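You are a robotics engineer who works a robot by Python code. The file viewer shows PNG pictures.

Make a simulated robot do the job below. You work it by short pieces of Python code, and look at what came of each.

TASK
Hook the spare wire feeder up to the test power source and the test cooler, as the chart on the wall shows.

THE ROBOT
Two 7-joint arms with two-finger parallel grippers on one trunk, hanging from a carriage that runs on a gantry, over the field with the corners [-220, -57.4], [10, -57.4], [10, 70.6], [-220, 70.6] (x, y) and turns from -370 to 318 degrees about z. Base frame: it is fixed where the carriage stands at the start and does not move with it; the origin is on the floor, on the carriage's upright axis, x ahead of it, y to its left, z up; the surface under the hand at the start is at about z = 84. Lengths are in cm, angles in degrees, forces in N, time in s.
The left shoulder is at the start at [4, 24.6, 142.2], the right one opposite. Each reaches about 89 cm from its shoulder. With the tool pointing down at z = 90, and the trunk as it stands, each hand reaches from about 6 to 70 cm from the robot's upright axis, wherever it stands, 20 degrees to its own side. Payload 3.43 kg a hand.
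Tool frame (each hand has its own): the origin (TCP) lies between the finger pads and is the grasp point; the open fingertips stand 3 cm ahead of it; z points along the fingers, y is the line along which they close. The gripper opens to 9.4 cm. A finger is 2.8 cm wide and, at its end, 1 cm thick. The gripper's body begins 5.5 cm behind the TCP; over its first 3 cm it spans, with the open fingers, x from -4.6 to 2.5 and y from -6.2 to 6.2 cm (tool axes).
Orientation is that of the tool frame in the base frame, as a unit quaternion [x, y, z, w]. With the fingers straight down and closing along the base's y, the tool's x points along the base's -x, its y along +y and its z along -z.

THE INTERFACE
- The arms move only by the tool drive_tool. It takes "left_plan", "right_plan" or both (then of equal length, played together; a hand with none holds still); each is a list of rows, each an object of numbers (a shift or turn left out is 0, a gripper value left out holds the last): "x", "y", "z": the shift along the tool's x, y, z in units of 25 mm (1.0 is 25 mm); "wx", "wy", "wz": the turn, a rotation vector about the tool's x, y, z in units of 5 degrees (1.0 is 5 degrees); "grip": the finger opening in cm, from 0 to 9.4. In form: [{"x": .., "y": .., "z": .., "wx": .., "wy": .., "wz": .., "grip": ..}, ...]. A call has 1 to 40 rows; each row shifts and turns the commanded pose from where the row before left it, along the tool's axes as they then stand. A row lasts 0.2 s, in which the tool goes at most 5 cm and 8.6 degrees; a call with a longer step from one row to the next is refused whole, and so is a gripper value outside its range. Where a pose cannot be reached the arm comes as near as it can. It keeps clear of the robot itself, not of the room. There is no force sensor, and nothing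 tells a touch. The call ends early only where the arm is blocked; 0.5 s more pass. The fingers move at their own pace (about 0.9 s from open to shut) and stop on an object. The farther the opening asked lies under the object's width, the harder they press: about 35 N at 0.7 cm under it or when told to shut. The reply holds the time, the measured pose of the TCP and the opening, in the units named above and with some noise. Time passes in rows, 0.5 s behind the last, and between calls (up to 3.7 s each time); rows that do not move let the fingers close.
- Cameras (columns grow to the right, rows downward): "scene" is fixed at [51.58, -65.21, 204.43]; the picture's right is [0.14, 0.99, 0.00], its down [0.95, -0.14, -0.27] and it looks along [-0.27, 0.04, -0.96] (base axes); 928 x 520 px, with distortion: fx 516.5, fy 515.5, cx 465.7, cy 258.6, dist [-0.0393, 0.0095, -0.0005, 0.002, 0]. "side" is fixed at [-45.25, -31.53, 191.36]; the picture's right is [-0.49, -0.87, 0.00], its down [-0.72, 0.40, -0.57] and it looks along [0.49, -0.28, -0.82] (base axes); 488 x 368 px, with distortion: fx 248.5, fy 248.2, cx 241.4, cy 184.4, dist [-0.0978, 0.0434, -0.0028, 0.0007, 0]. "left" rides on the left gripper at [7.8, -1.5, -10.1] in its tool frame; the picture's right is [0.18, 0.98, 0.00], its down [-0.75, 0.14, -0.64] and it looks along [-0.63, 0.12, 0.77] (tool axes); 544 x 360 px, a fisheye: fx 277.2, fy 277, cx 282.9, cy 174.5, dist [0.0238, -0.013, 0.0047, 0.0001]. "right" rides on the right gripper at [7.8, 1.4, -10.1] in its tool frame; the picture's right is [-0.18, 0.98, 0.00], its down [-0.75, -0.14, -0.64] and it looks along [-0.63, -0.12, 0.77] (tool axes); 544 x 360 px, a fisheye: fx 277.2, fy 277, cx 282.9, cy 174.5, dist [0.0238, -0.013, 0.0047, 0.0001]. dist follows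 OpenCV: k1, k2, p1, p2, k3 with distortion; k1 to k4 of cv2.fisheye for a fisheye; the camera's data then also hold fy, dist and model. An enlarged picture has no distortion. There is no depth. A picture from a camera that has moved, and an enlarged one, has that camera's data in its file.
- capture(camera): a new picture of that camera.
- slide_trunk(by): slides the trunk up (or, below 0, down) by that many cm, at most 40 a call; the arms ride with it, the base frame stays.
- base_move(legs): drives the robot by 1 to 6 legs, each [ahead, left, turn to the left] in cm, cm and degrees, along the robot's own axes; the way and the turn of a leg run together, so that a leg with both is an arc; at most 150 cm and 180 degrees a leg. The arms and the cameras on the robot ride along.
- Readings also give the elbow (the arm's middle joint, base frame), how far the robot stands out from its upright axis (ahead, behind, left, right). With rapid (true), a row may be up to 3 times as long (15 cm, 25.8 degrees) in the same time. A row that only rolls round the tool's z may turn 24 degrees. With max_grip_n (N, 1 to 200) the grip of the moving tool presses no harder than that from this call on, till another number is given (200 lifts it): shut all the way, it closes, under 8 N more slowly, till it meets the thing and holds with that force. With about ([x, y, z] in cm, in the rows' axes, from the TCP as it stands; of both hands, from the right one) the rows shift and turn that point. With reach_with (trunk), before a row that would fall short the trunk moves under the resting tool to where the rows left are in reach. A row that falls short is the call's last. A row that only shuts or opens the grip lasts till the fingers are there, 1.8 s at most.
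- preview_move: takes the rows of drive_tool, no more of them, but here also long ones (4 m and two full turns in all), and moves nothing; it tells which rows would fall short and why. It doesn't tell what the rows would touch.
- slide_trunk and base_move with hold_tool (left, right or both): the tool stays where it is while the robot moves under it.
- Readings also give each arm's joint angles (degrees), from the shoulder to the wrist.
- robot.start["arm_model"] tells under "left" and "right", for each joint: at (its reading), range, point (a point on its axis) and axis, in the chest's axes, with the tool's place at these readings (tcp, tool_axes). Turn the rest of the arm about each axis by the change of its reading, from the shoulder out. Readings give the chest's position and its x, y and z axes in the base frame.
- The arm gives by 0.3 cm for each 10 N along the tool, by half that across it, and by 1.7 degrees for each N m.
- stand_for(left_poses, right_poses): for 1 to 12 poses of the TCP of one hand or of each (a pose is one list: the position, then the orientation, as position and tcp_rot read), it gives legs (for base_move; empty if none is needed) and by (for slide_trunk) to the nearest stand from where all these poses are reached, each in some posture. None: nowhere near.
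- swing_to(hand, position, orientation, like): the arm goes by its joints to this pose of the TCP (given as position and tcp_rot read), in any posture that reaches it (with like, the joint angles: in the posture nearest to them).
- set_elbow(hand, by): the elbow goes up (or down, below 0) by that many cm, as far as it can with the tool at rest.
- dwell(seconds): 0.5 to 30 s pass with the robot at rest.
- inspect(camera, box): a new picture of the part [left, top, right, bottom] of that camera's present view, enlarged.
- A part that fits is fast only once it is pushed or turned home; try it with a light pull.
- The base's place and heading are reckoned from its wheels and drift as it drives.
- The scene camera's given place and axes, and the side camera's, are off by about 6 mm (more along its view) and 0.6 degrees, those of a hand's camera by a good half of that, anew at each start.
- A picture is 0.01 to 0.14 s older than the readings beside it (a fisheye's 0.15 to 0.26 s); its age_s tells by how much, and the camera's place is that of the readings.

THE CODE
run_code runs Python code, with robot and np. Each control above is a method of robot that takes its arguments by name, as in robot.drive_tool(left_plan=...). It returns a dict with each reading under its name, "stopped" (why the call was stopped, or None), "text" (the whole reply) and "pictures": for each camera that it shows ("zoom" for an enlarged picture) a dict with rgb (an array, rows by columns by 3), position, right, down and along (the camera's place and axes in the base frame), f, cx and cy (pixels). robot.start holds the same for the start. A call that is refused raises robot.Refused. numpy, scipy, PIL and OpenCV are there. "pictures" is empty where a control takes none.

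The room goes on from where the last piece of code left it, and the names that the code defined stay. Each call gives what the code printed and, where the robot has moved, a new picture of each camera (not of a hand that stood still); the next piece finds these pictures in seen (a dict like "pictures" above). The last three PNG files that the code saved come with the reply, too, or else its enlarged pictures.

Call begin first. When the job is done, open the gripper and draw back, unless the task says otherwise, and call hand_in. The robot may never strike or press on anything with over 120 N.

Request:
begin()

```text
The code runs in /workdir/runs/start0.
time: 0.0
left_position: [31.83, -3.73, 132.52]
left_tcp_rot: [0.0, 1.0, -0.001, 0.0]
left_width: 9.4
left_joint angles: [141.6, 5.4, -107.3, 116.9, -53.5, 40.2, -153.1]
left_elbow: [25.86, 24.91, 168.32]
right_position: [34.59, -45.56, 129.13]
right_tcp_rot: [0.0, 1.0, -0.001, 0.0]
right_width: 9.4
right_joint angles: [0.0, 114.7, 8.5, 121.2, -83.5, 25.2, 124.5]
right_elbow: [7.28, -55.11, 156.63]
trunk travel left (down, up): [-57.5, 20.6]
robot x, y, heading: [0.12, 0.07, 0.1]
stands out: [39.9, 9.4, 32.4, 63.5]
chest position: [0.04, 0.0, 142.12]
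chest axes: [[1.0, 0.0, 0.0], [0.0, 1.0, 0.0], [0.0, 0.0, 1.0]]
at 0 s; pictures: scene, right, left, side
```

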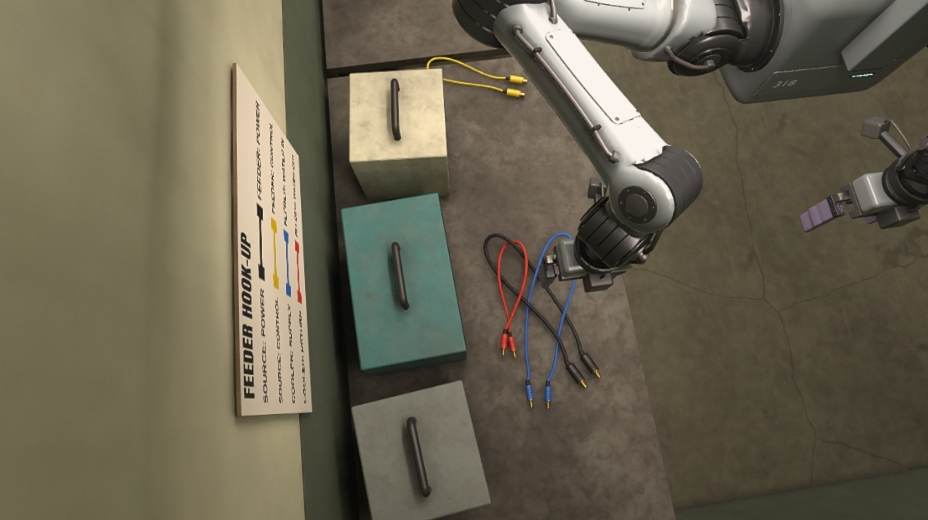

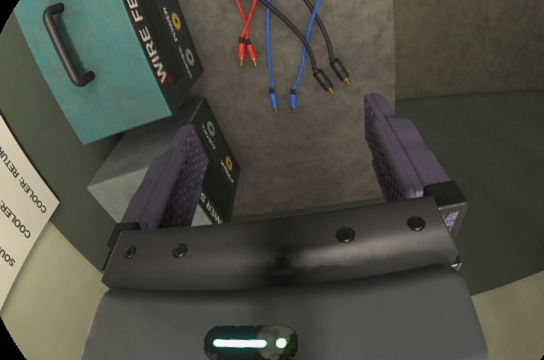

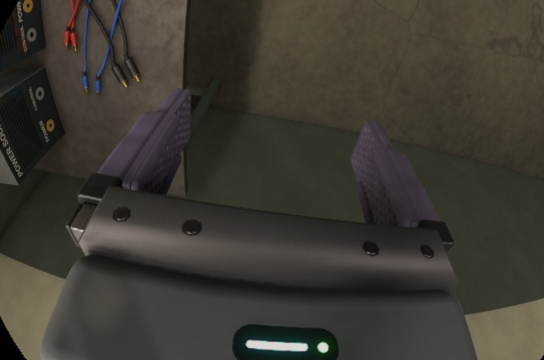

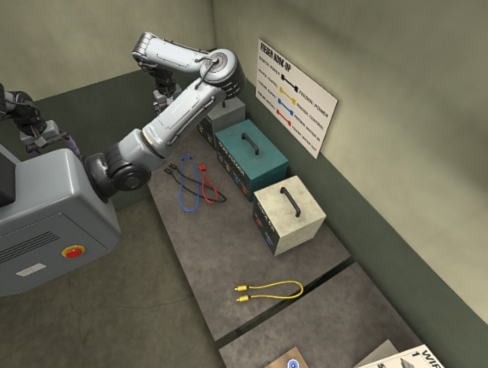

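```python
import numpy as np, cv2
from PIL import Image
print(robot.start.keys())
print(robot.start['text'])
print(robot.start['arm_model'])
for k,v in robot.start['pictures'].items():
    print(k,{a:b for a,b in v.items() if a!='rgb'})
r=robot.inspect(camera='side',box=[240,25,360,165])
Image.fromarray(r['pictures']['zoom']['rgb']).save('a.png')
r=robot.inspect(camera='scene',box=[200,50,360,430])
Image.fromarray(np.rot90(r['pictures']['zoom']['rgb'],-1)).save('b.png')
r=robot.inspect(camera='side',box=[140,90,340,310])
Image.fromarray(r['pictures']['zoom']['rgb']).save('c.png')
print(r['text'])
```

```text
dict_keys(['stopped', 'text', 'time', 'left_position', 'left_tcp_rot', 'left_width', 'left_joint angles', 'left_elbow', 'right_position', 'right_tcp_rot', 'right_width', 'right_joint angles', 'right_elbow', 'trunk travel left (down, up)', 'robot x, y, heading', 'stands out', 'chest position', 'chest axes', 'pictures', 'arm_model'])
time: 0.0
left_position: [31.83, -3.73, 132.52]
left_tcp_rot: [0.0, 1.0, -0.001, 0.0]
left_width: 9.4
left_joint angles: [141.6, 5.4, -107.3, 116.9, -53.5, 40.2, -153.1]
left_elbow: [25.86, 24.91, 168.32]
right_position: [34.59, -45.56, 129.13]
right_tcp_rot: [0.0, 1.0, -0.001, 0.0]
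right_width: 9.4
right_joint angles: [0.0, 114.7, 8.5, 121.2, -83.5, 25.2, 124.5]
right_elbow: [7.28, -55.11, 156.63]
trunk travel left (down, up): [-57.5, 20.6]
robot x, y, heading: [0.12, 0.07, 0.1]
stands out: [39.9, 9.4, 32.4, 63.5]
chest position: [0.04, 0.0, 142.12]
chest axes: [[1.0, 0.0, 0.0], [0.0, 1.0, 0.0], [0.0, 0.0, 1.0]]
{'left': {'at': [141.64, 5.45, -107.33, 116.93, -53.51, 40.16, -153.1], 'range': [[-66.0, 170.0], [-23.0, 147.0], [-147.0, 147.0], [2.0, 144.0], [-84.0, 84.0], [-115.0, 115.0], [-172.0, 172.0]], 'point': [[4.0, 17.32, 0.0], [4.0, 24.62, 0.0], [10.28, 25.58, 7.94], [25.84, 24.86, 26.09], [27.37, -1.42, 15.23], [31.86, -3.69, 9.25], [31.86, -3.69, 3.75]], 'axis': [[0.0, -1.0, 0.0], [-0.7841, 0.0, 0.6206], [-0.6178, -0.0949, -0.7806], [0.731, 0.2966, -0.6146], [-0.6821, 0.3457, -0.6444], [0.4519, 0.8921, 0.0003], [0.0005, -0.0006, 1.0]], 'slides': [False, False, False, False, False, False, False], 'tcp': [31.85, -3.68, -9.75], 'tool_axes': [[-1.0, -0.0007, 0.0005], [-0.0007, 1.0, 0.0006], [-0.0005, 0.0006, -1.0]]}, 'right': {'at': [-0.01, 114.66, 8.46, 121.18, -83.55, 25.21, 124.47], 'range': [[-66.0, 170.0], [-23.0, 147.0], [-147.0, 147.0], [2.0, 144.0], [-84.0, 84.0], [-115.0, 115.0], [-172.0, 172.0]], 'point': [[4.0, -17.32, 0.0], [4.0, -24.62, 0.0], [4.0, -33.85, 4.24], [7.1, -55.22, 14.56], [32.65, -42.74, 13.0], [34.53, -45.49, 5.93], [34.53, -45.49, 0.43]], 'axis': [[0.0, -1.0, 0.0], [-1.0, 0.0, 0.0002], [0.0001, -0.9088, 0.4173], [-0.1469, 0.4127, 0.8989], [0.5123, -0.7457, 0.4261], [0.8243, 0.5661, -0.0002], [-0.0001, -0.0002, -1.0]], 'slides': [False, False, False, False, False, False, False], 'tcp': [34.53, -45.49, -13.07], 'tool_axes': [[-1.0, -0.0002, 0.0001], [-0.0002, 1.0, -0.0002], [-0.0001, -0.0002, -1.0]]}}
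scene {'position': array([ 51.58, -65.21, 204.43]), 'right': array([0.1417, 0.9899, 0.    ]), 'down': array([ 0.9537, -0.1365, -0.2679]), 'along': array([-0.2652,  0.038 , -0.9634]), 'f': 516.5, 'cx': 465.7, 'cy': 258.6, 'fy': 515.5, 'dist': array([-0.0393,  0.0095, -0.0005,  0.002 ,  0.    ]), 'model': 'radial', 'age_s': 0.065}
right {'position': array([ 26.88, -43.98, 139.06]), 'right': array([ 1.826e-01,  9.831e-01, -7.000e-04]), 'down': array([ 0.7539, -0.1397,  0.6421]), 'along': array([ 0.6311, -0.1178, -0.7667]), 'f': 277.2, 'cx': 282.9, 'cy': 174.5, 'fy': 277.0, 'dist': array([ 0.0238, -0.013 ,  0.0047,  0.0001]), 'model': 'fisheye', 'age_s': 0.218}
left {'position': array([ 24.06,  -5.15, 142.67]), 'right': array([-0.1861,  0.9826,  0.0016]), 'down': array([0.7537, 0.1418, 0.6418]), 'along': array([ 0.6303,  0.1206, -0.767 ]), 'f': 277.2, 'cx': 282.9, 'cy': 174.5, 'fy': 277.0, 'dist': array([ 0.0238, -0.013 ,  0.0047,  0.0001]), 'model': 'fisheye', 'age_s': 0.221}
side {'position': array([-45.25, -31.53, 191.36]), 'right': array([-0.4884, -0.8726,  0.    ]), 'down': array([-0.7194,  0.4027, -0.5659]), 'along': array([ 0.4938, -0.2764, -0.8244]), 'f': 248.5, 'cx': 241.4, 'cy': 184.4, 'fy': 248.2, 'dist': array([-0.0978,  0.0434, -0.0028,  0.0007,  0.    ]), 'model': 'radial', 'age_s': 0.113}
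1.63 times; it has an f, cx and cy of its own
at 0 s; pictures: a.png, b.png, c.png
```

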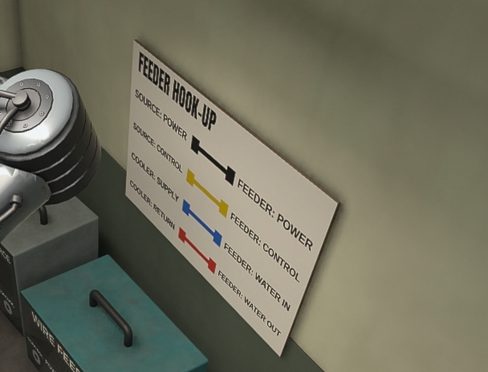

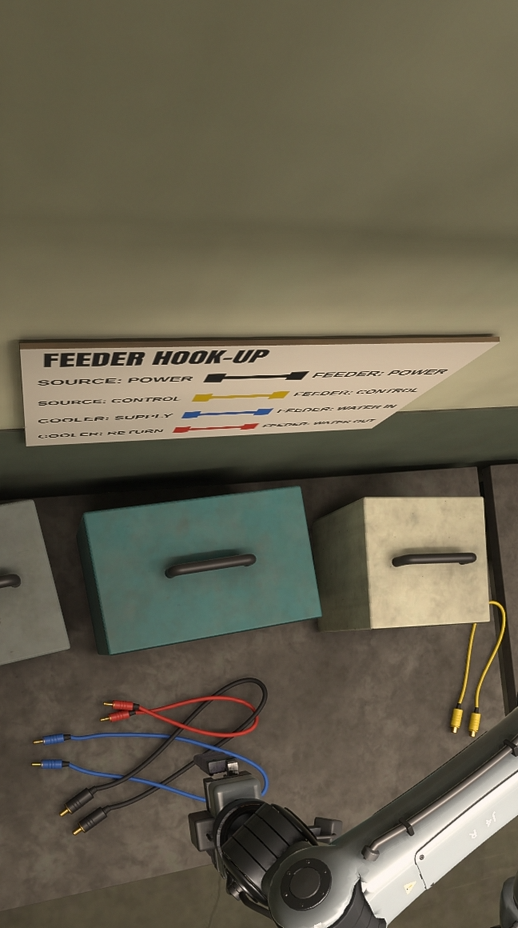

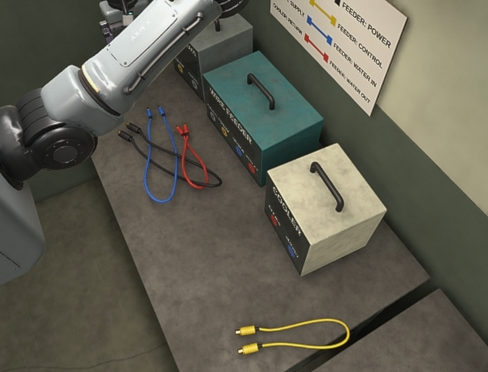

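```python
from scipy.spatial.transform import Rotation as Rot
np.set_printoptions(precision=2,suppress=True,linewidth=150)
def ray(p,u,v):
    fx=p['f'];fy=p.get('fy',fx)
    K=np.array([[fx,0,p['cx']],[0,fy,p['cy']],[0,0,1.]])
    pt=np.array([[[u,v]]],float)
    m=p.get('model')
    if m=='fisheye':
        x,y=cv2.fisheye.undistortPoints(pt,K,np.array(p['dist'],float))[0,0]
    elif m=='radial':
        x,y=cv2.undistortPoints(pt,K,np.array(p['dist'],float))[0,0]
    else:
        x=(u-p['cx'])/fx;y=(v-p['cy'])/fy
    d=x*np.array(p['right'])+y*np.array(p['down'])+np.array(p['along'])
    return np.array(p['position'],float),d/np.linalg.norm(d)
def proj(p,X):
    X=np.atleast_2d(np.array(X,float))-np.array(p['position'])
    c=np.stack([X@np.array(p['right']),X@np.array(p['down']),X@np.array(p['along'])],1)
    fx=p['f'];fy=p.get('fy',fx)
    K=np.array([[fx,0,p['cx']],[0,fy,p['cy']],[0,0,1.]])
    m=p.get('model')
    if m=='fisheye':
        return cv2.fisheye.projectPoints(c[None],np.zeros(3),np.zeros(3),K,np.array(p['dist'],float))[0].reshape(-1,2)
    d=np.array(p['dist'],float) if m=='radial' else np.zeros(5)
    return cv2.projectPoints(c,np.zeros(3),np.zeros(3),K,d)[0].reshape(-1,2)
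def onz(p,u,v,z):
    o,d=ray(p,u,v);return o+d*(z-o[2])/d[2]
def onplane(p,u,v,P,n):
    o,d=ray(p,u,v);return o+d*((np.array(P)-o)@n)/(d@n)
def tri(obs):
    A=np.zeros((3,3));b=np.zeros(3);rs=[]
    for p,u,v in obs:
        o,d=ray(p,u,v);M=np.eye(3)-np.outer(d,d);A+=M;b+=M@o;rs.append((o,M))
    X=np.linalg.solve(A,b)
    return X,np.array([np.linalg.norm(M@(X-o)) for o,M in rs])
S0=robot.start['pictures']
sc=S0['scene'];sd=S0['side']
for n,(u,v) in dict(red1=(504,345),red2=(513,347),blue1=(530,393),blue2=(548,394),blk1=(577,376),blk2=(591,365),y1=(517,79),y2=(514,93),edge1=(676,519),edge2=(625,275),fb=(466,360),cb=(449,195)).items():
    print(n,onz(sc,u,v,85))
for n,(u,v) in dict(y1=(241,288),y2=(243,299),blue1=(182,157),blue2=(190,156),red=(202,167),edge=(220,358),cool=(276,254)).items():
    print(n,onz(sd,u,v,85))
print(tri([(sc,517,79),(sd,243,299)]),tri([(sc,514,93),(sd,241,288)]))
print(tri([(sc,530,393),(S0['right'],273,99),(S0['left'],86,82)]))
print('cooler top',tri([(sc,446,156),(sd,254,194)]),tri([(sc,441,68),(sd,282,239)]),tri([(sc,349,73),(sd,326,217)]))
print('feeder top',tri([(sc,466,350),(sd,215,134)]),tri([(sc,438,194),(sd,250,181)]))
```

```text
red1 [ 40.37 -54.73  85.  ]
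red2 [ 41.12 -52.76  85.  ]
blue1 [ 51.8  -50.68  85.  ]
blue2 [ 52.6  -46.72  85.  ]
blk1 [ 49.64 -39.5   85.  ]
blk2 [ 47.68 -35.86  85.  ]
y1 [-28.72 -39.91  85.  ]
y2 [-24.59 -41.42  85.  ]
edge1 [ 82.18 -24.42  85.  ]
edge2 [ 28.12 -23.49  85.  ]
fb [ 42.51 -63.85  85.  ]
cb [  1.83 -62.28  85.  ]
y1 [-26.45 -41.85  85.  ]
y2 [-30.6  -40.45  85.  ]
blue1 [ 51.26 -47.04  85.  ]
blue2 [ 49.7  -51.31  85.  ]
red [ 39.06 -54.02  85.  ]
edge [-44.38 -23.11  85.  ]
cool [-21.39 -62.29  85.  ]
(array([-30.15, -40.06,  83.18]), array([0.57, 0.57])) (array([-25.95, -41.54,  83.16]), array([0.52, 0.52]))
(array([ 51.34, -50.74,  84.05]), array([0.5 , 0.35, 0.32]))
cooler top (array([  0.48, -62.61, 103.88]), array([0.46, 0.46])) (array([-21.68, -61.17, 103.97]), array([0.79, 0.79])) (array([-22.98, -81.58, 104.46]), array([0.47, 0.47]))
feeder top (array([ 41.73, -64.28, 102.47]), array([0.54, 0.54])) (array([  8.16, -65.34, 101.92]), array([0.38, 0.38]))
at 0 s; pictures: none, as the robot has not moved
```

```python
r=robot.base_move(legs=[[0,0,-90],[-5,9,0]])
print(r['text'])
```

```text
time: 5.1
left_position: [6.27, -26.74, 132.43]
left_tcp_rot: [0.693, 0.721, 0.0, 0.0]
left_width: 9.4
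left_joint angles: [141.6, 5.5, -107.3, 116.9, -53.5, 40.2, -153.1]
left_elbow: [34.65, -19.62, 168.29]
right_position: [-35.32, -30.89, 129.13]
right_tcp_rot: [0.694, 0.72, 0.0, 0.0]
right_width: 9.4
right_joint angles: [0.0, 114.7, 8.5, 121.2, -83.5, 25.2, 124.5]
right_elbow: [-46.1, -3.9, 156.93]
trunk travel left (down, up): [-57.5, 20.6]
robot x, y, heading: [8.76, 5.25, -87.8]
stands out: [39.9, 9.4, 32.4, 63.5]
chest position: [8.87, 5.33, 142.21]
chest axes: [[0.0369, -0.9993, -0.0001], [0.9993, 0.0369, 0.0001], [-0.0001, -0.0001, 1.0]]
at 5 s; pictures: scene, right, left, side
```

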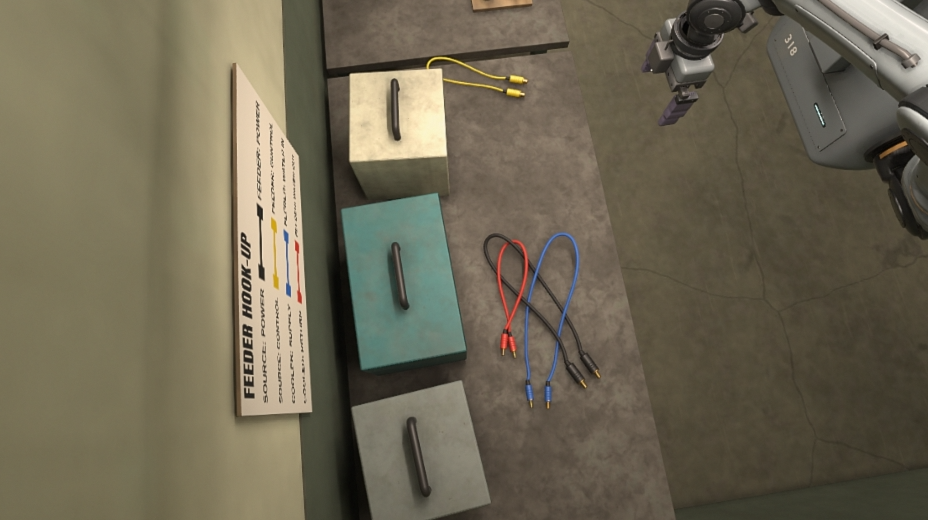

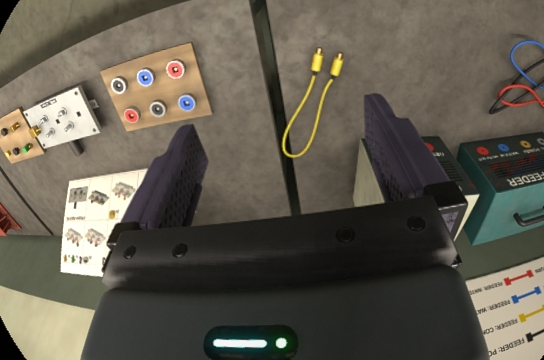

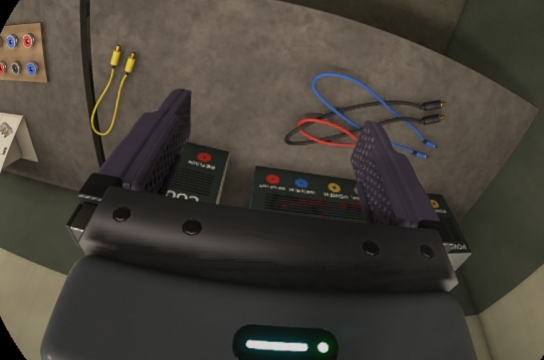

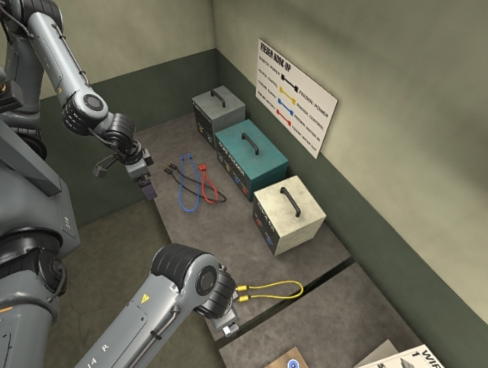

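```python
from scipy.spatial.transform import Slerp
ST={}
def upd(r):
    for k,v in r.items():
        if k not in('pictures','text'): ST[k]=v
    return r
upd(r)
def pose(h):
    return np.array(ST[h+'_position'],float),Rot.from_quat(ST[h+'_tcp_rot'])
R0=Rot.from_matrix(np.array([[0,1,0],[1,0,0],[0,0,-1.]]).T)
def ori(yaw=0,tilt=0,roll=0):
    # yaw about base z (0: fingers lean toward -y), tilt from straight down, roll about the horizontal heading
    return Rot.from_euler('z',yaw,degrees=True)*Rot.from_euler('y',roll,degrees=True)*Rot.from_euler('x',-tilt,degrees=True)*R0
print(ori(0,30).as_matrix().T)
def rows_to(p0,Ra,p1,Rb,step=3.0,astep=7.0,n=None):
    p0=np.array(p0,float);p1=np.array(p1,float)
    ang=np.degrees((Ra.inv()*Rb).magnitude())
    if n is None: n=max(1,int(np.ceil(max(np.linalg.norm(p1-p0)/step,ang/astep))))
    rv=(Ra.inv()*Rb).as_rotvec()/n
    rows=[];Rc=Ra
    for i in range(n):
        d=Rc.inv().apply((p1-p0)/n)/2.5
        w=np.degrees(rv)/5
        rows.append(dict(x=float(d[0]),y=float(d[1]),z=float(d[2]),wx=float(w[0]),wy=float(w[1]),wz=float(w[2])))
        Rc=Rc*Rot.from_rotvec(rv)
    return rows
def show(h):
    p,R=pose(h);M=R.as_matrix()
    print(h,p,'x',M[:,0],'z',M[:,2],'w',ST[h+'_width'],'j',ST[h+'_joint angles'],'elb',ST[h+'_elbow'],'chest',ST['chest position'][2])
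def drive(h,rows,**kw):
    for i in range(0,len(rows),40):
        r=upd(robot.drive_tool(**{h+'_plan':rows[i:i+40]},**kw))
        if r['stopped']:
            print('STOPPED',r['stopped']);break
    return r
def path_rows(h,wps,step=3.0,astep=7.0):
    p,R=pose(h);rows=[]
    for q,Q in wps:
        if Q is None:Q=R
        if q is None:q=p
        rows+=rows_to(p,R,q,Q,step,astep);p=np.array(q,float);R=Q
    return rows,p,R
def move(h,p1=None,R1=None,step=3.0,astep=7.0,grip=None,wps=None,quiet=False,**kw):
    rows,p,R=path_rows(h,wps or [(p1,R1)],step,astep)
    if grip is not None: rows[0]['grip']=grip
    r=drive(h,rows,**kw)
    q,Q=pose(h)
    e=q-p;ea=np.degrees((Q*R.inv()).as_rotvec())
    if not quiet or np.linalg.norm(e)>0.4: 
        show(h);print('  err',e,ea)
    return r
def prev(h,wps):
    rows,p,R=path_rows(h,wps,8,20)
    r=robot.preview_move(**{h+'_plan':rows[:40]});print(r['text'])
prev('left',[([25,-40,112],ori(0,40))])
prev('right',[([-12,-40,112],ori(0,40))])
```

```text
[[ 0.    0.87 -0.5 ]
 [ 1.    0.    0.  ]
 [ 0.   -0.5  -0.87]]
every row is in reach
every row is in reach
at 5 s; pictures: scene, side
```

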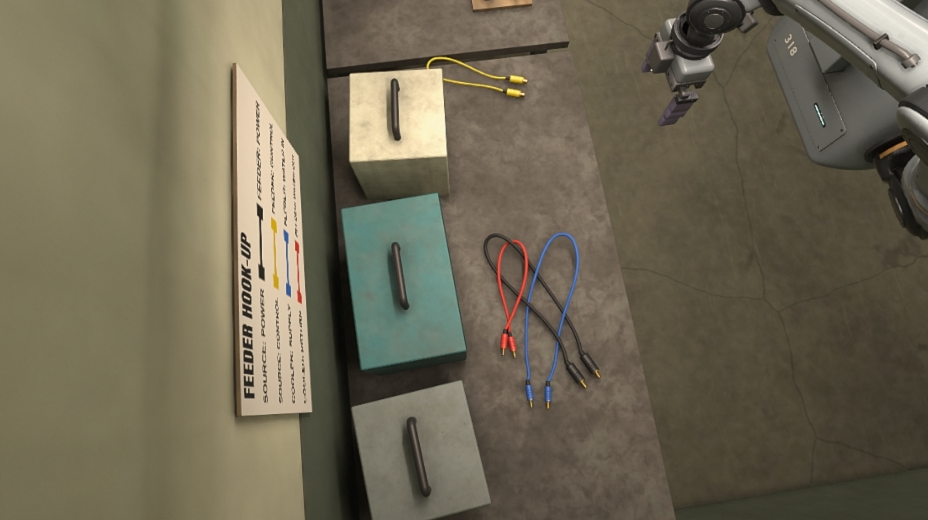

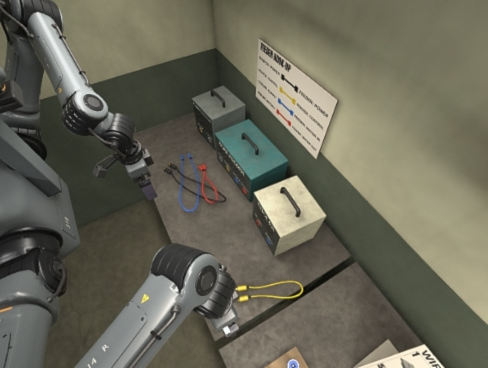

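```python
move('left',[25,-48,102],ori(0,35))
move('right',[-11,-48,102],ori(0,35))
```

```text
left [ 21.15 -43.44 108.37] x [-0.01  0.89 -0.46] z [ 0.01 -0.46 -0.89] w 9.4 j [118.9, 5.3, -146.4, 114.6, -35.4, -18.9, -172.7] elb [36.37, -28.56, 156.42] chest 142.1
  err [-3.85  4.56  6.37] [ 7.52 -0.11  0.72]
right [-14.25 -46.04 105.36] x [-0.    0.86 -0.51] z [ 0.   -0.51 -0.86] w 9.4 j [-66.9, 146.3, 29.0, 115.7, -29.5, -29.7, 160.4] elb [-32.09, -28.07, 151.26] chest 142.28
  err [-3.25  1.96  3.36] [ 4.33 -0.11  0.2 ]
at 11 s; pictures: scene, right, left, side
```

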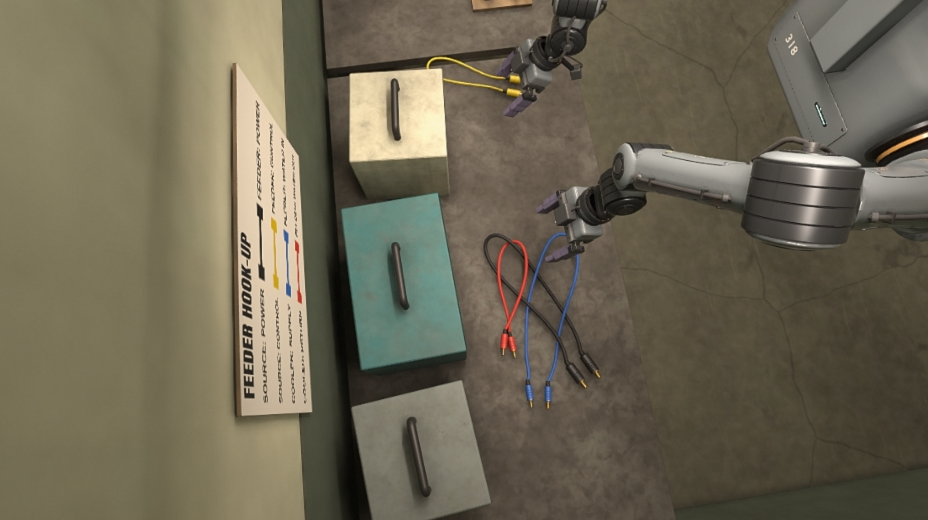

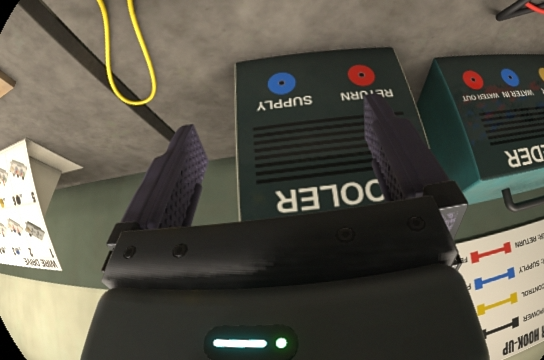

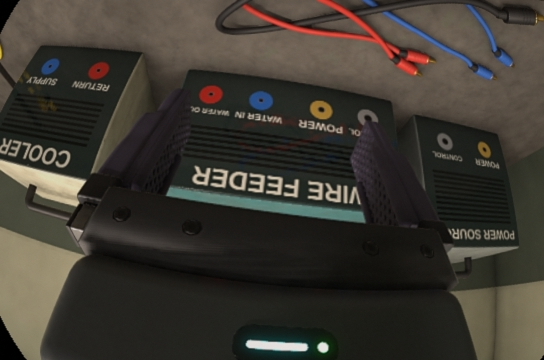

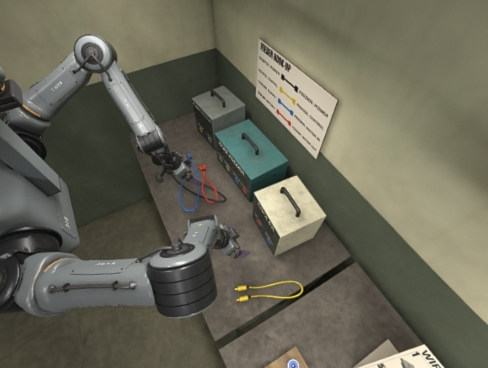

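```python
print(r['text'] if False else '')
def zoom(cam,box,name=None,rot=0,scale=1):
    p=robot.inspect(camera=cam,box=[int(b) for b in box])['pictures']['zoom']
    if name:
        im=np.rot90(p['rgb'],rot)
        if scale!=1: im=cv2.resize(np.ascontiguousarray(im),None,fx=scale,fy=scale,interpolation=cv2.INTER_CUBIC)
        Image.fromarray(np.ascontiguousarray(im)).save(name)
    return p
V1=dict(seen)
z1=zoom('left',[180,60,390,150],'a.png',0,2)
z2=zoom('left',[380,0,544,180],'b.png',0,2)
z3=zoom('scene',[485,320,615,415],'c.png')
```

```text
at 11 s; pictures: a.png, b.png, c.png
```

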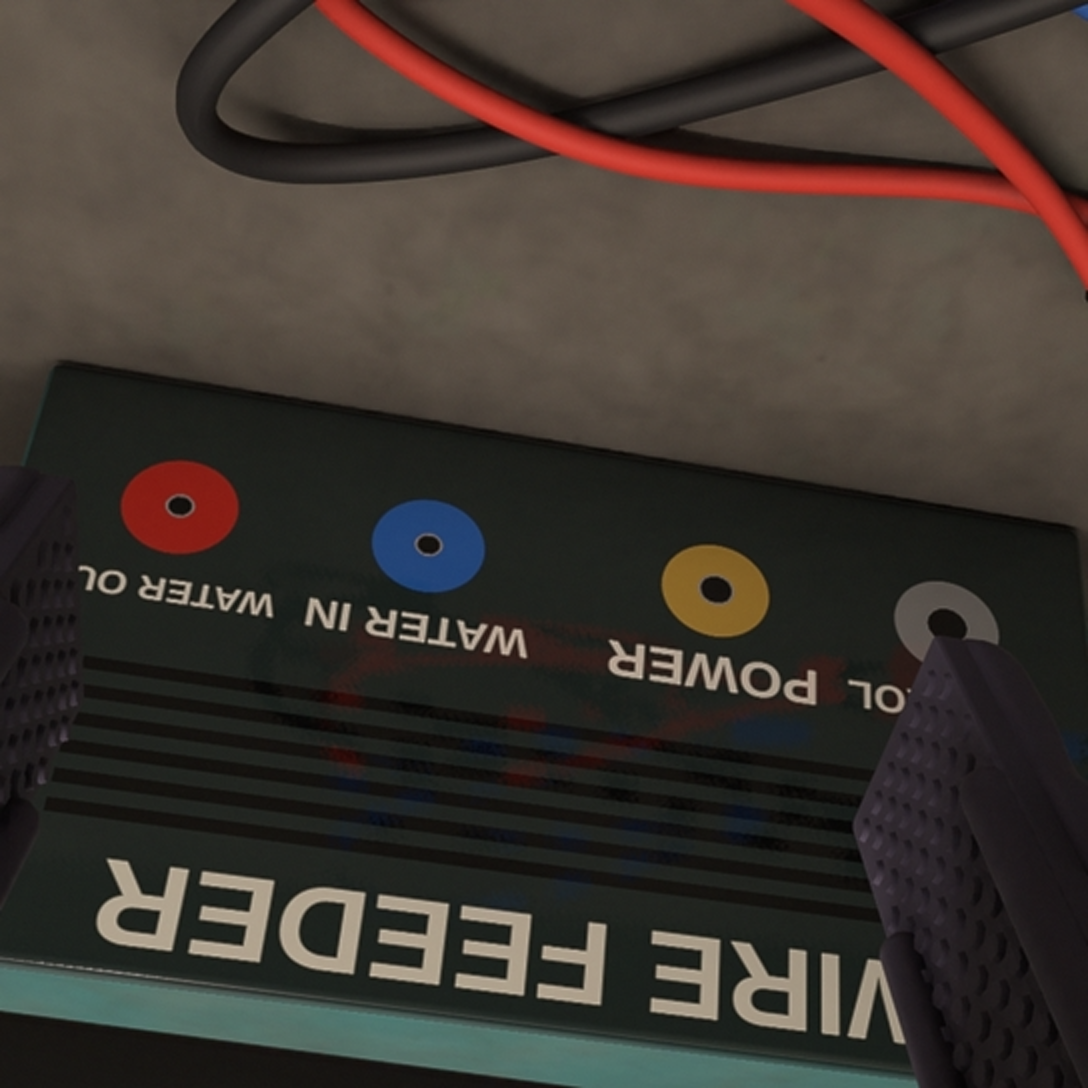

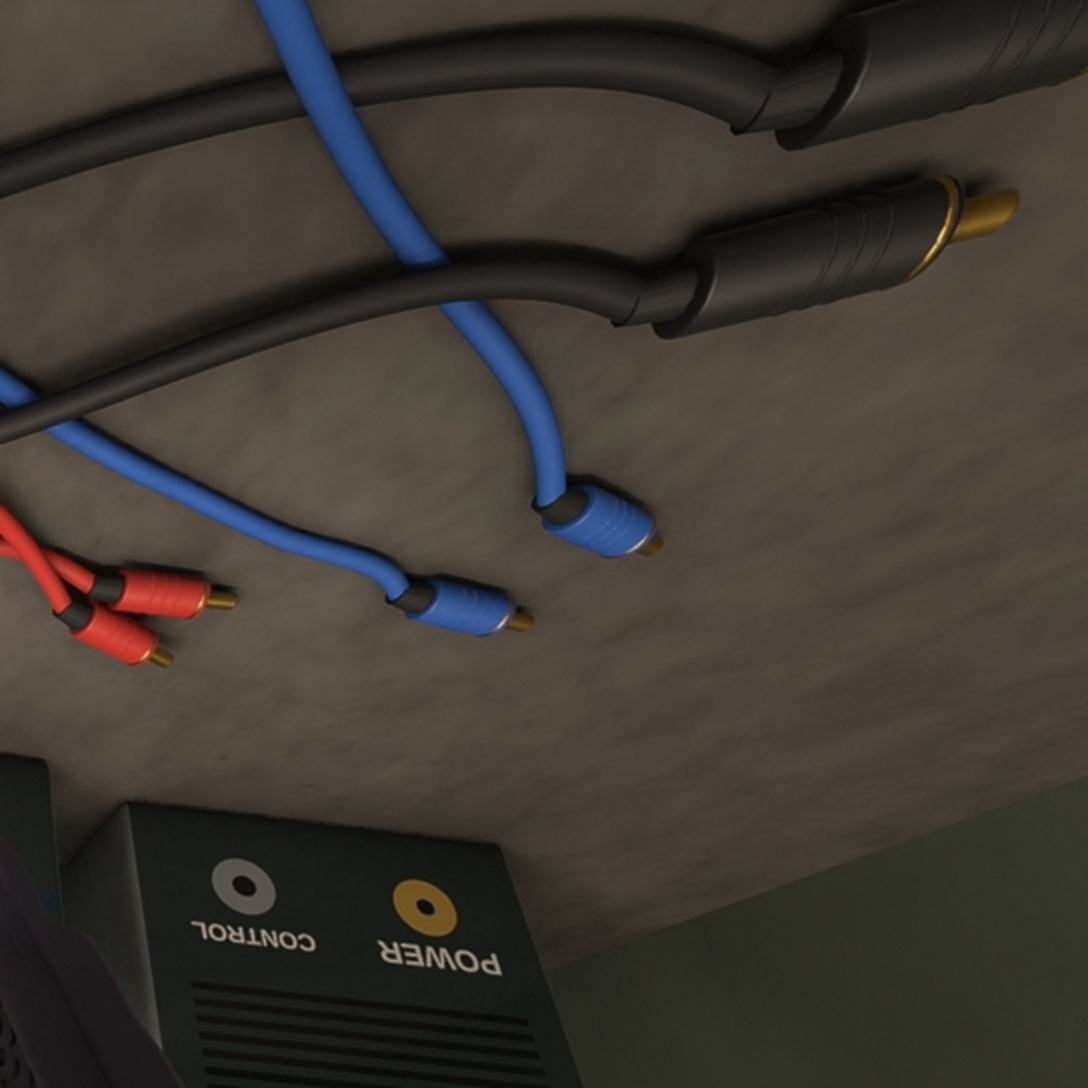

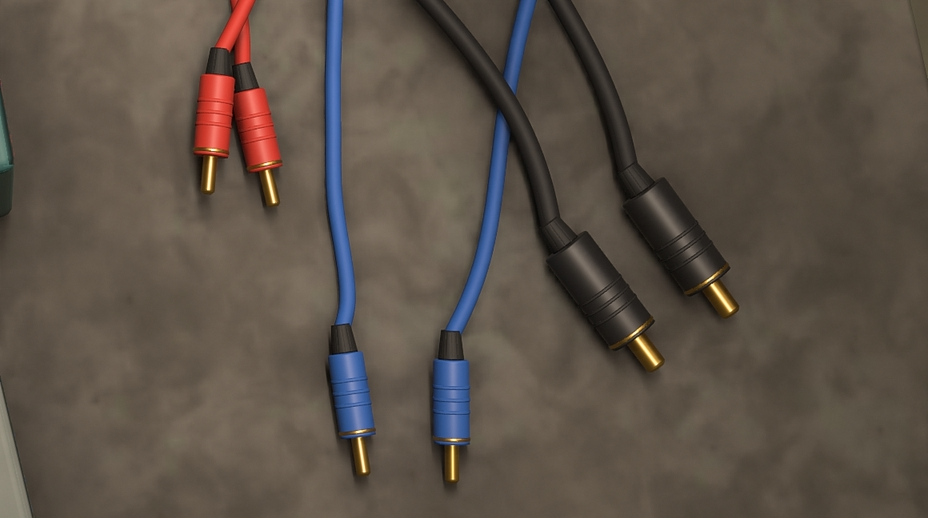

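```python
z4=zoom('scene',[440,222,640,412],'a.png',0,1.5)
z5=zoom('scene',[420,45,550,110],'b.png')
z6=zoom('right',[250,45,390,125],'c.png',0,2)
print({k:v for k,v in z4.items() if k!='rgb'})
```

```text
{'position': array([ 51.58, -65.21, 204.43]), 'right': array([0.14, 0.99, 0.  ]), 'down': array([ 0.95, -0.14, -0.27]), 'along': array([-0.27,  0.04, -0.96]), 'f': 1397.8, 'cx': 261.9, 'cy': 99.5, 'age_s': 0.121}
at 11 s; pictures: a.png, b.png, c.png
```

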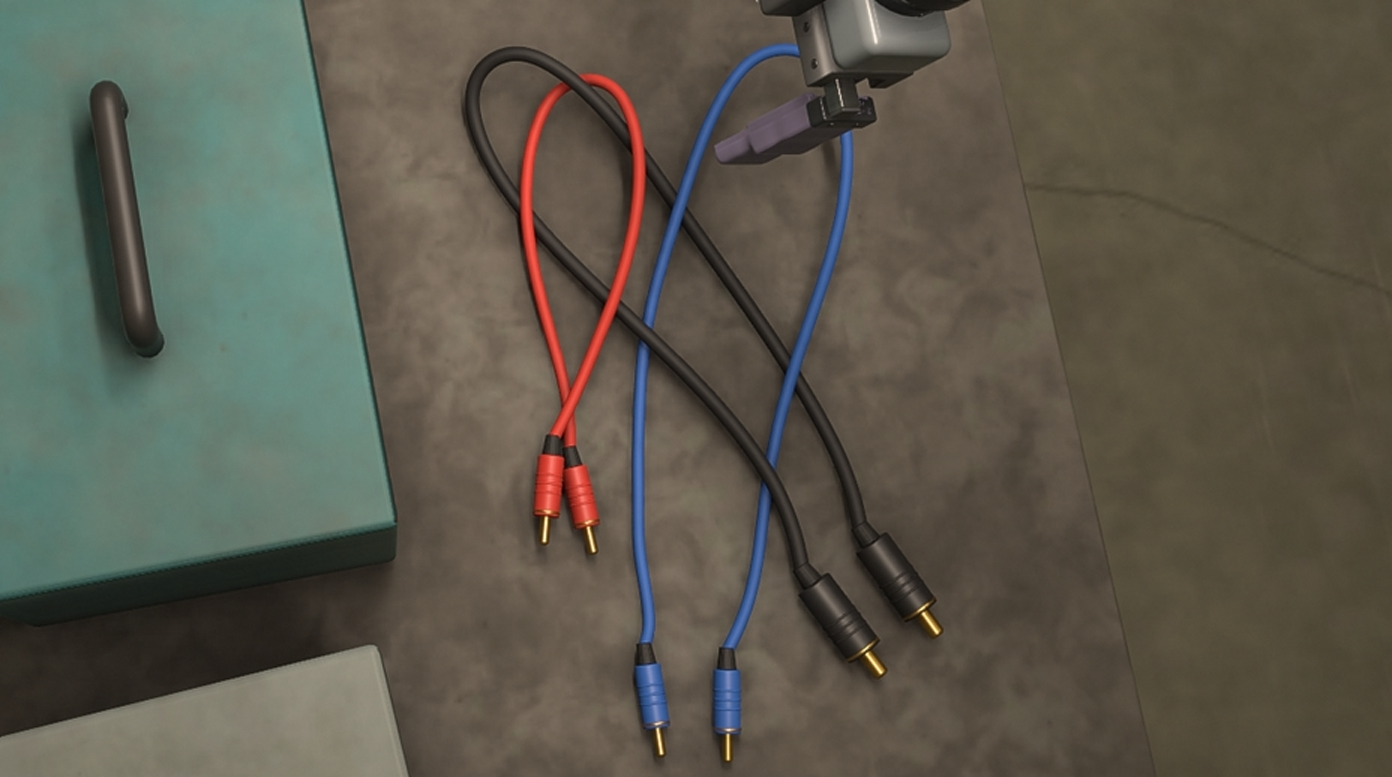

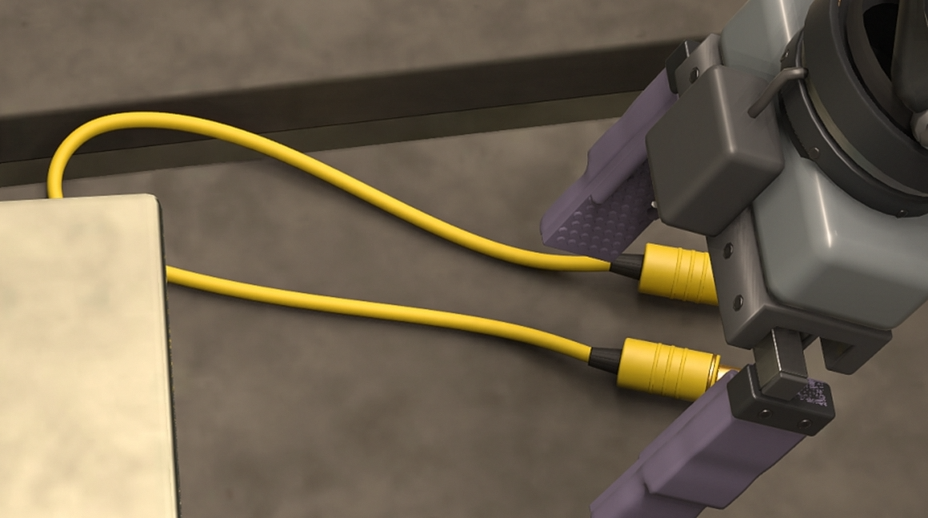

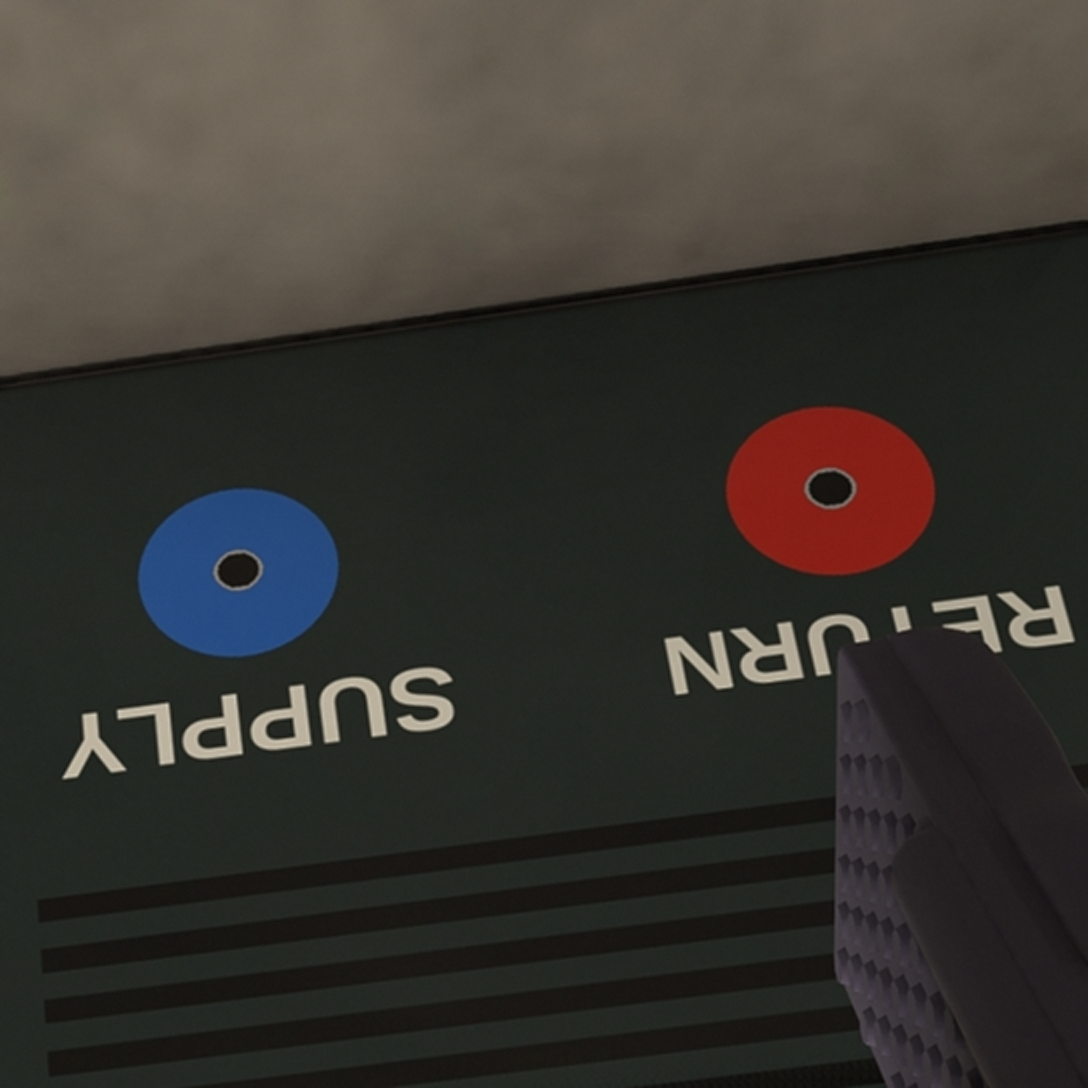

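```python
from scipy.optimize import least_squares
AM=robot.start['arm_model']
def fk(h,q,full=False):
    m=AM[h];R=np.eye(3);t=np.zeros(3);pts=[]
    for i in range(7):
        a=np.array(m['axis'][i]);a=a/np.linalg.norm(a);p=np.array(m['point'][i])
        pts.append(R@p+t)
        Ri=Rot.from_rotvec(a*np.radians(q[i]-m['at'][i])).as_matrix()
        t=t+R@(p-Ri@p);R=R@Ri
    P=R@np.array(m['tcp'])+t;M=R@np.array(m['tool_axes']).T
    return (P,M,pts) if full else (P,M)
def chest():
    return np.array(ST['chest position']),np.array(ST['chest axes']).T
c,C=chest()
for h in('left','right'):
    P,M=fk(h,ST[h+'_joint angles']);print(c+C@P,pose(h)[0],np.degrees((Rot.from_matrix(C@M)*pose(h)[1].inv()).magnitude()))
def ik(h,p,R,ch=None,q0=None,n=8,seed=0):
    c,C=ch or chest();pt=C.T@(np.array(p)-c);Mt=C.T@R.as_matrix()
    rg=np.array(AM[h]['range']);mid=rg.mean(1);hw=(rg[:,1]-rg[:,0])/2
    def f(q):
        P,M=fk(h,q)
        return np.r_[P-pt,np.degrees(Rot.from_matrix(M@Mt.T).as_rotvec())*.5,0.15*((q-mid)/hw)**3]
    rs=np.random.RandomState(seed);out=[]
    for i in range(n):
        s=np.clip(q0,rg[:,0]+1,rg[:,1]-1) if (q0 is not None and i==0) else mid+hw*rs.uniform(-.7,.7,7)
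        o=least_squares(f,s,bounds=(rg[:,0],rg[:,1]),max_nfev=60)
        if np.linalg.norm(o.fun[:6])<0.3:
            out.append((round(float(np.min(hw-abs(o.x-mid)))),o.x.round(0),(c+C@fk(h,o.x,True)[2][3]).round(0)))
    out.sort(key=lambda a:-a[0]);return out
L=V1['left'];Rr=V1['right']
print('supply',tri([(L,50,67),(Rr,282,83)]));print('return',tri([(L,98,71),(Rr,360,75)]))
print('wout',tri([(L,210,95),(Rr,472,80)]));print('win',tri([(L,261,100),(Rr,510,77)]))
for n,(u,v) in dict(fpow=(320,110),fctl=(367,117),sctl=(445,141),spow=(484,149)).items(): print(n,onz(L,u,v,88.7))
```

```text
[ 21.17 -43.36 108.33] [ 21.01 -43.4  108.4 ] 0.021050489574125066
[-14.22 -45.96 105.25] [-14.25 -46.04 105.36] 0.12391125783943364
supply (array([-15.15, -60.75,  88.86]), array([0.03, 0.03]))
return (array([ -5.52, -61.64,  88.7 ]), array([0., 0.]))
wout (array([ 12.35, -64.83,  88.73]), array([0.05, 0.05]))
win (array([ 19.94, -64.34,  88.7 ]), array([0.02, 0.02]))
fpow [ 28.83 -64.27  88.7 ]
fctl [ 36.24 -63.57  88.7 ]
sctl [ 52.98 -64.79  88.7 ]
spow [ 62.98 -63.82  88.7 ]
at 11 s; pictures: none, as the robot has not moved
```

```python
def oriB(yaw=0,tilt=45,roll=0):
    # camera on top; fingers lean toward heading (yaw 0: -y, yaw 90: +x)
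    return ori(yaw,tilt,roll)*Rot.from_euler('z',180,degrees=True)
Cn=np.array([[0,-1,0],[1,0,0],[0,0,1.]]).T
import time
t0=time.time()
for by,bz in[(-5,130)]:
    ch=(np.array([9,by,bz]),Cn)
    for n,p,R in [('sup',[-15,-57,90],oriB(-5)),('wout',[12,-61,90],oriB(3)),('fctl',[36,-60,90],oriB(3)),('spow',[63,-60,90],oriB(5)),('red',[39,-54,86],oriB(80)),('blue',[51,-50,86],oriB(90)),('blk',[48,-38,86],oriB(115)),
                  ('Awout',[12,-61,90],ori(3,25)),('Aspow',[63,-60,90],ori(3,25)),('Ablue',[51,-50,86],ori(90,25))]:
        o=ik('left',p,R,ch,n=4);print(n,o[:1])
    for n,p,R in [('Rsup',[-15,-57,90],oriB(-5)),('Ryel',[-26,-42,86],oriB(180)),('Ryelv',[-26,-42,86],oriB(0,0)),('Rwout',[12,-61,90],oriB(3))]:
        o=ik('right',p,R,ch,n=4);print(n,o[:1])
print(time.time()-t0)
```

```text
sup [(5, array([ 50., -18., -84.,  57., -11., -72., -89.]), array([ 20., -33., 110.]))]
wout [(43, array([ 50.,  22., -77.,  93., -33., -72., -68.]), array([ 43., -35., 110.]))]
fctl [(36, array([ 23.,  51., -47., 108., -22., -55., -97.]), array([ 59., -20., 110.]))]
spow [(55, array([ 24.,  75., -49.,  89., -19., -17., -92.]), array([ 66., -15., 121.]))]
red [(4, array([  26.,   31.,  -50.,   92.,   -1., -111.,  -63.]), array([ 49., -24., 104.]))]
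blue [(7, array([  13.,   39.,  -33.,   97.,   -1., -108.,  -65.]), array([ 54., -18., 104.]))]
blk [(0, array([  92.,   24., -147.,  101.,  -79.,    0.,  100.]), array([ 46., -41., 129.]))]
Awout [(26, array([ 25.,   3., -33.,  88., -25., -87.,  61.]), array([ 34., -26., 100.]))]
Aspow [(35, array([ 52.,  69., -67.,  78., -49., -12.,  93.]), array([ 64., -21., 122.]))]
Ablue [(11, array([   5.,   27.,  -11.,  100.,   13., -104.,   86.]), array([ 49., -15., 100.]))]
Rsup [(31, array([ 25.,  52., -54., 113., -17., -62., -94.]), array([-41., -20., 110.]))]
Ryel [(3, array([  89.,   27., -144.,   71.,  -75.,   46.,  121.]), array([-29., -40., 127.]))]
Ryelv [(18, array([  73.,   66., -102.,  111.,  -66.,  -16.,  -47.]), array([-45., -25., 124.]))]
Rwout [(38, array([ 51.,  15., -79.,  88., -29., -70., -75.]), array([-22., -36., 110.]))]
7.444963455200195
at 11 s; pictures: none, as the robot has not moved
```

```python
move('left',[24,-34,124],None)
move('right',[-18,-35,122],None)
def swing(h,p,R,like=None):
    kw={} if like is None else dict(like=[float(a) for a in like])
    try:
        r=upd(robot.swing_to(hand=h,position=[float(a) for a in p],orientation=[float(a) for a in R.as_quat()],**kw))
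    except robot.Refused as e:
        print('refused',e);return None
    if r['stopped']:print('STOPPED',r['stopped'])
    show(h);return r
for h,p in(('left',[30,-42,118]),('right',[-15,-42,118])):
    o=ik(h,p,oriB(0,45),n=4);print(o[:2])
    swing(h,p,oriB(0,45),o[0][1])
```

```text
left [ 24.21 -33.92 123.9 ] x [-0.01  0.89 -0.46] z [ 0.01 -0.46 -0.89] w 9.4 j [140.0, 24.6, -129.2, 141.0, -54.9, -8.2, -164.6] elb [46.27, -18.94, 165.3] chest 142.07
  err [ 0.21  0.08 -0.1 ] [-0.08  0.08 -0.02]
right [-17.79 -35.87 120.29] x [-0.    0.86 -0.51] z [ 0.   -0.51 -0.86] w 9.4 j [-47.6, 117.6, 45.4, 143.9, -64.7, -23.6, 165.9] elb [-43.92, -14.95, 152.53] chest 142.28
  err [ 0.21 -0.87 -1.71] [0. 0. 0.]
[(12, array([ 101.,   49., -111.,  132.,  -66.,  -47.,  -14.]), array([ 58., -21., 146.])), (6, array([-59., 141.,  46., 133., -51., -43.,  -8.]), array([ 54., -22., 155.]))]
left [ 30.02 -42.   118.08] x [ 0.   -0.71  0.71] z [-0.   -0.71 -0.71] w 9.4 j [103.8, 48.0, -112.5, 133.0, -65.7, -45.6, -12.9] elb [57.76, -21.37, 146.39] chest 141.83
[(7, array([  97.,   63., -105.,  137.,  -67.,  -47.,  -22.]), array([-44., -19., 143.])), (7, array([-51., 132.,  35., 137., -46., -43., -15.]), array([-39., -21., 155.]))]
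right [-14.82 -42.   118.09] x [ 0.   -0.71  0.71] z [ 0.   -0.71 -0.71] w 9.4 j [97.3, 62.4, -106.1, 136.6, -65.5, -47.7, -21.9] elb [-43.7, -18.99, 143.72] chest 142.17
at 24 s; pictures: scene, right, left, side
```

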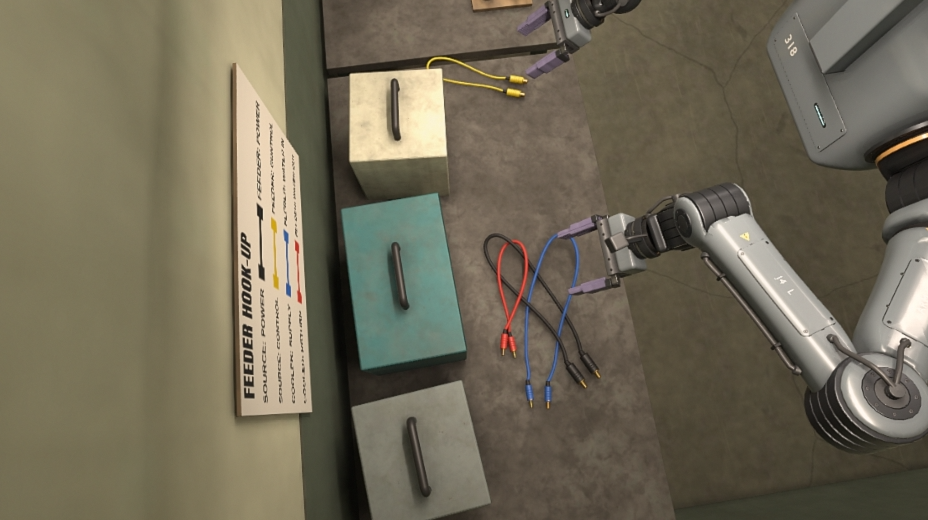

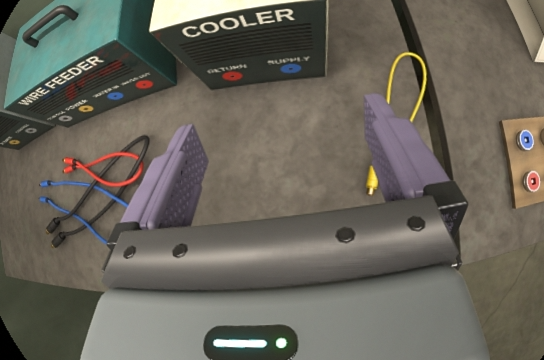

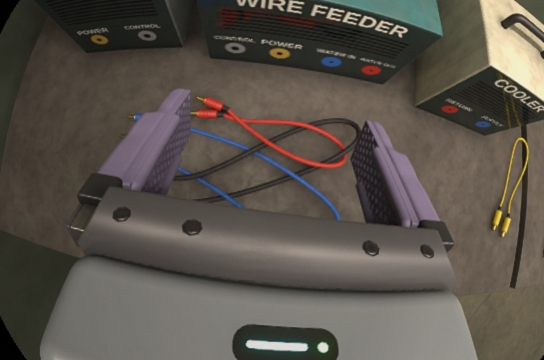

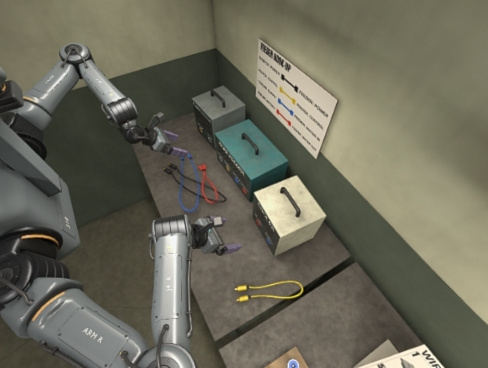

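```python
upd(robot.base_move(legs=[[8,0,0]]));upd(robot.slide_trunk(by=-8))
print(ST['robot x, y, heading'],ST['chest position']);show('left');show('right')
SOCK=dict(sup=[-15.15,-60.75,88.75],ret=[-5.5,-61.6,88.75],wout=[12.35,-64.8,88.75],win=[19.9,-64.3,88.75],fpow=[28.8,-64.0,88.75],fctl=[36.2,-63.5,88.75],sctl=[53,-64.5,88.75],spow=[63,-63.8,88.75])
SOCK={k:np.array(v) for k,v in SOCK.items()}
def cap(cam):
    r=robot.capture(camera=cam);
    if 'left_position' in r: upd(r)
    return r['pictures'][cam]
r=robot.capture(camera='left');print(r.keys(),r['text'])
pl=r['pictures']['left']
print({k:np.array(v).tolist() for k,v in pl.items() if k!='rgb'})
ims=[]
for k in('wout','win','fpow','fctl'):
    u,v=proj(pl,SOCK[k])[0]
    r=robot.inspect(camera='left',box=[int(u-30),int(v-30),int(u+30),int(v+30)])
    z=r['pictures']['zoom'];ims.append(z['rgb']);print(k,u,v,z['rgb'].shape,z['f'],z['cx'],z['cy'],z['position'].tolist(),z['along'].tolist(),list(r.keys()))
Image.fromarray(np.vstack([np.hstack(ims[:2]),np.hstack(ims[2:])])).save('a.png')
```

```text
[9.24, -2.99, -87.6] [9.23, -2.86, 134.32]
left [ 30.54 -50.04 110.06] x [ 0.   -0.71  0.71] z [ 0.   -0.71 -0.71] w 9.4 j [102.4, 48.3, -111.9, 132.6, -65.4, -46.4, -13.9] elb [58.27, -29.33, 138.41] chest 134.32
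right [-14.54 -50.16 110.11] x [ 0.   -0.71  0.71] z [ 0.   -0.71 -0.71] w 9.4 j [96.7, 62.5, -105.7, 136.5, -65.4, -47.9, -22.1] elb [-43.14, -27.41, 135.68] chest 134.32
dict_keys(['stopped', 'text', 'taken', 'pictures']) taken
{'position': [32.0, -48.43, 122.66], 'right': [-0.9821, -0.1351, 0.1312], 'down': [-0.1461, 0.9862, -0.0785], 'along': [-0.1189, -0.0963, -0.9883], 'f': 277.2, 'cx': 282.9, 'cy': 174.5, 'fy': 277.0, 'dist': [0.0238, -0.013, 0.0047, 0.0001], 'model': 'fisheye', 'age_s': 0.229}
wout 399.4584554259691 102.05677846154616 (544, 544, 3) 1904.6 -614.6 830.3 [32.0, -48.43, 122.66] [-0.1189, -0.0963, -0.9883] ['stopped', 'text', '6.87 times; it has an f, cx and cy of its own', 'pictures']
win 352.28871089143183 93.26913113481888 (544, 544, 3) 2029.4 -273.6 913.3 [32.0, -48.43, 122.66] [-0.1189, -0.0963, -0.9883] ['stopped', 'text', '7.32 times; it has an f, cx and cy of its own', 'pictures']
fpow 288.9260607865043 82.15642512553488 (544, 544, 3) 2029.4 231.5 985.1 [32.0, -48.43, 122.66] [-0.1189, -0.0963, -0.9883] ['stopped', 'text', '7.32 times; it has an f, cx and cy of its own', 'pictures']
fctl 232.91551694859675 76.60474104096514 (544, 544, 3) 2029.4 677.4 1048.9 [32.0, -48.43, 122.66] [-0.1189, -0.0963, -0.9883] ['stopped', 'text', '7.32 times; it has an f, cx and cy of its own', 'pictures']
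at 27 s; pictures: scene, right, left, side, a.png
```

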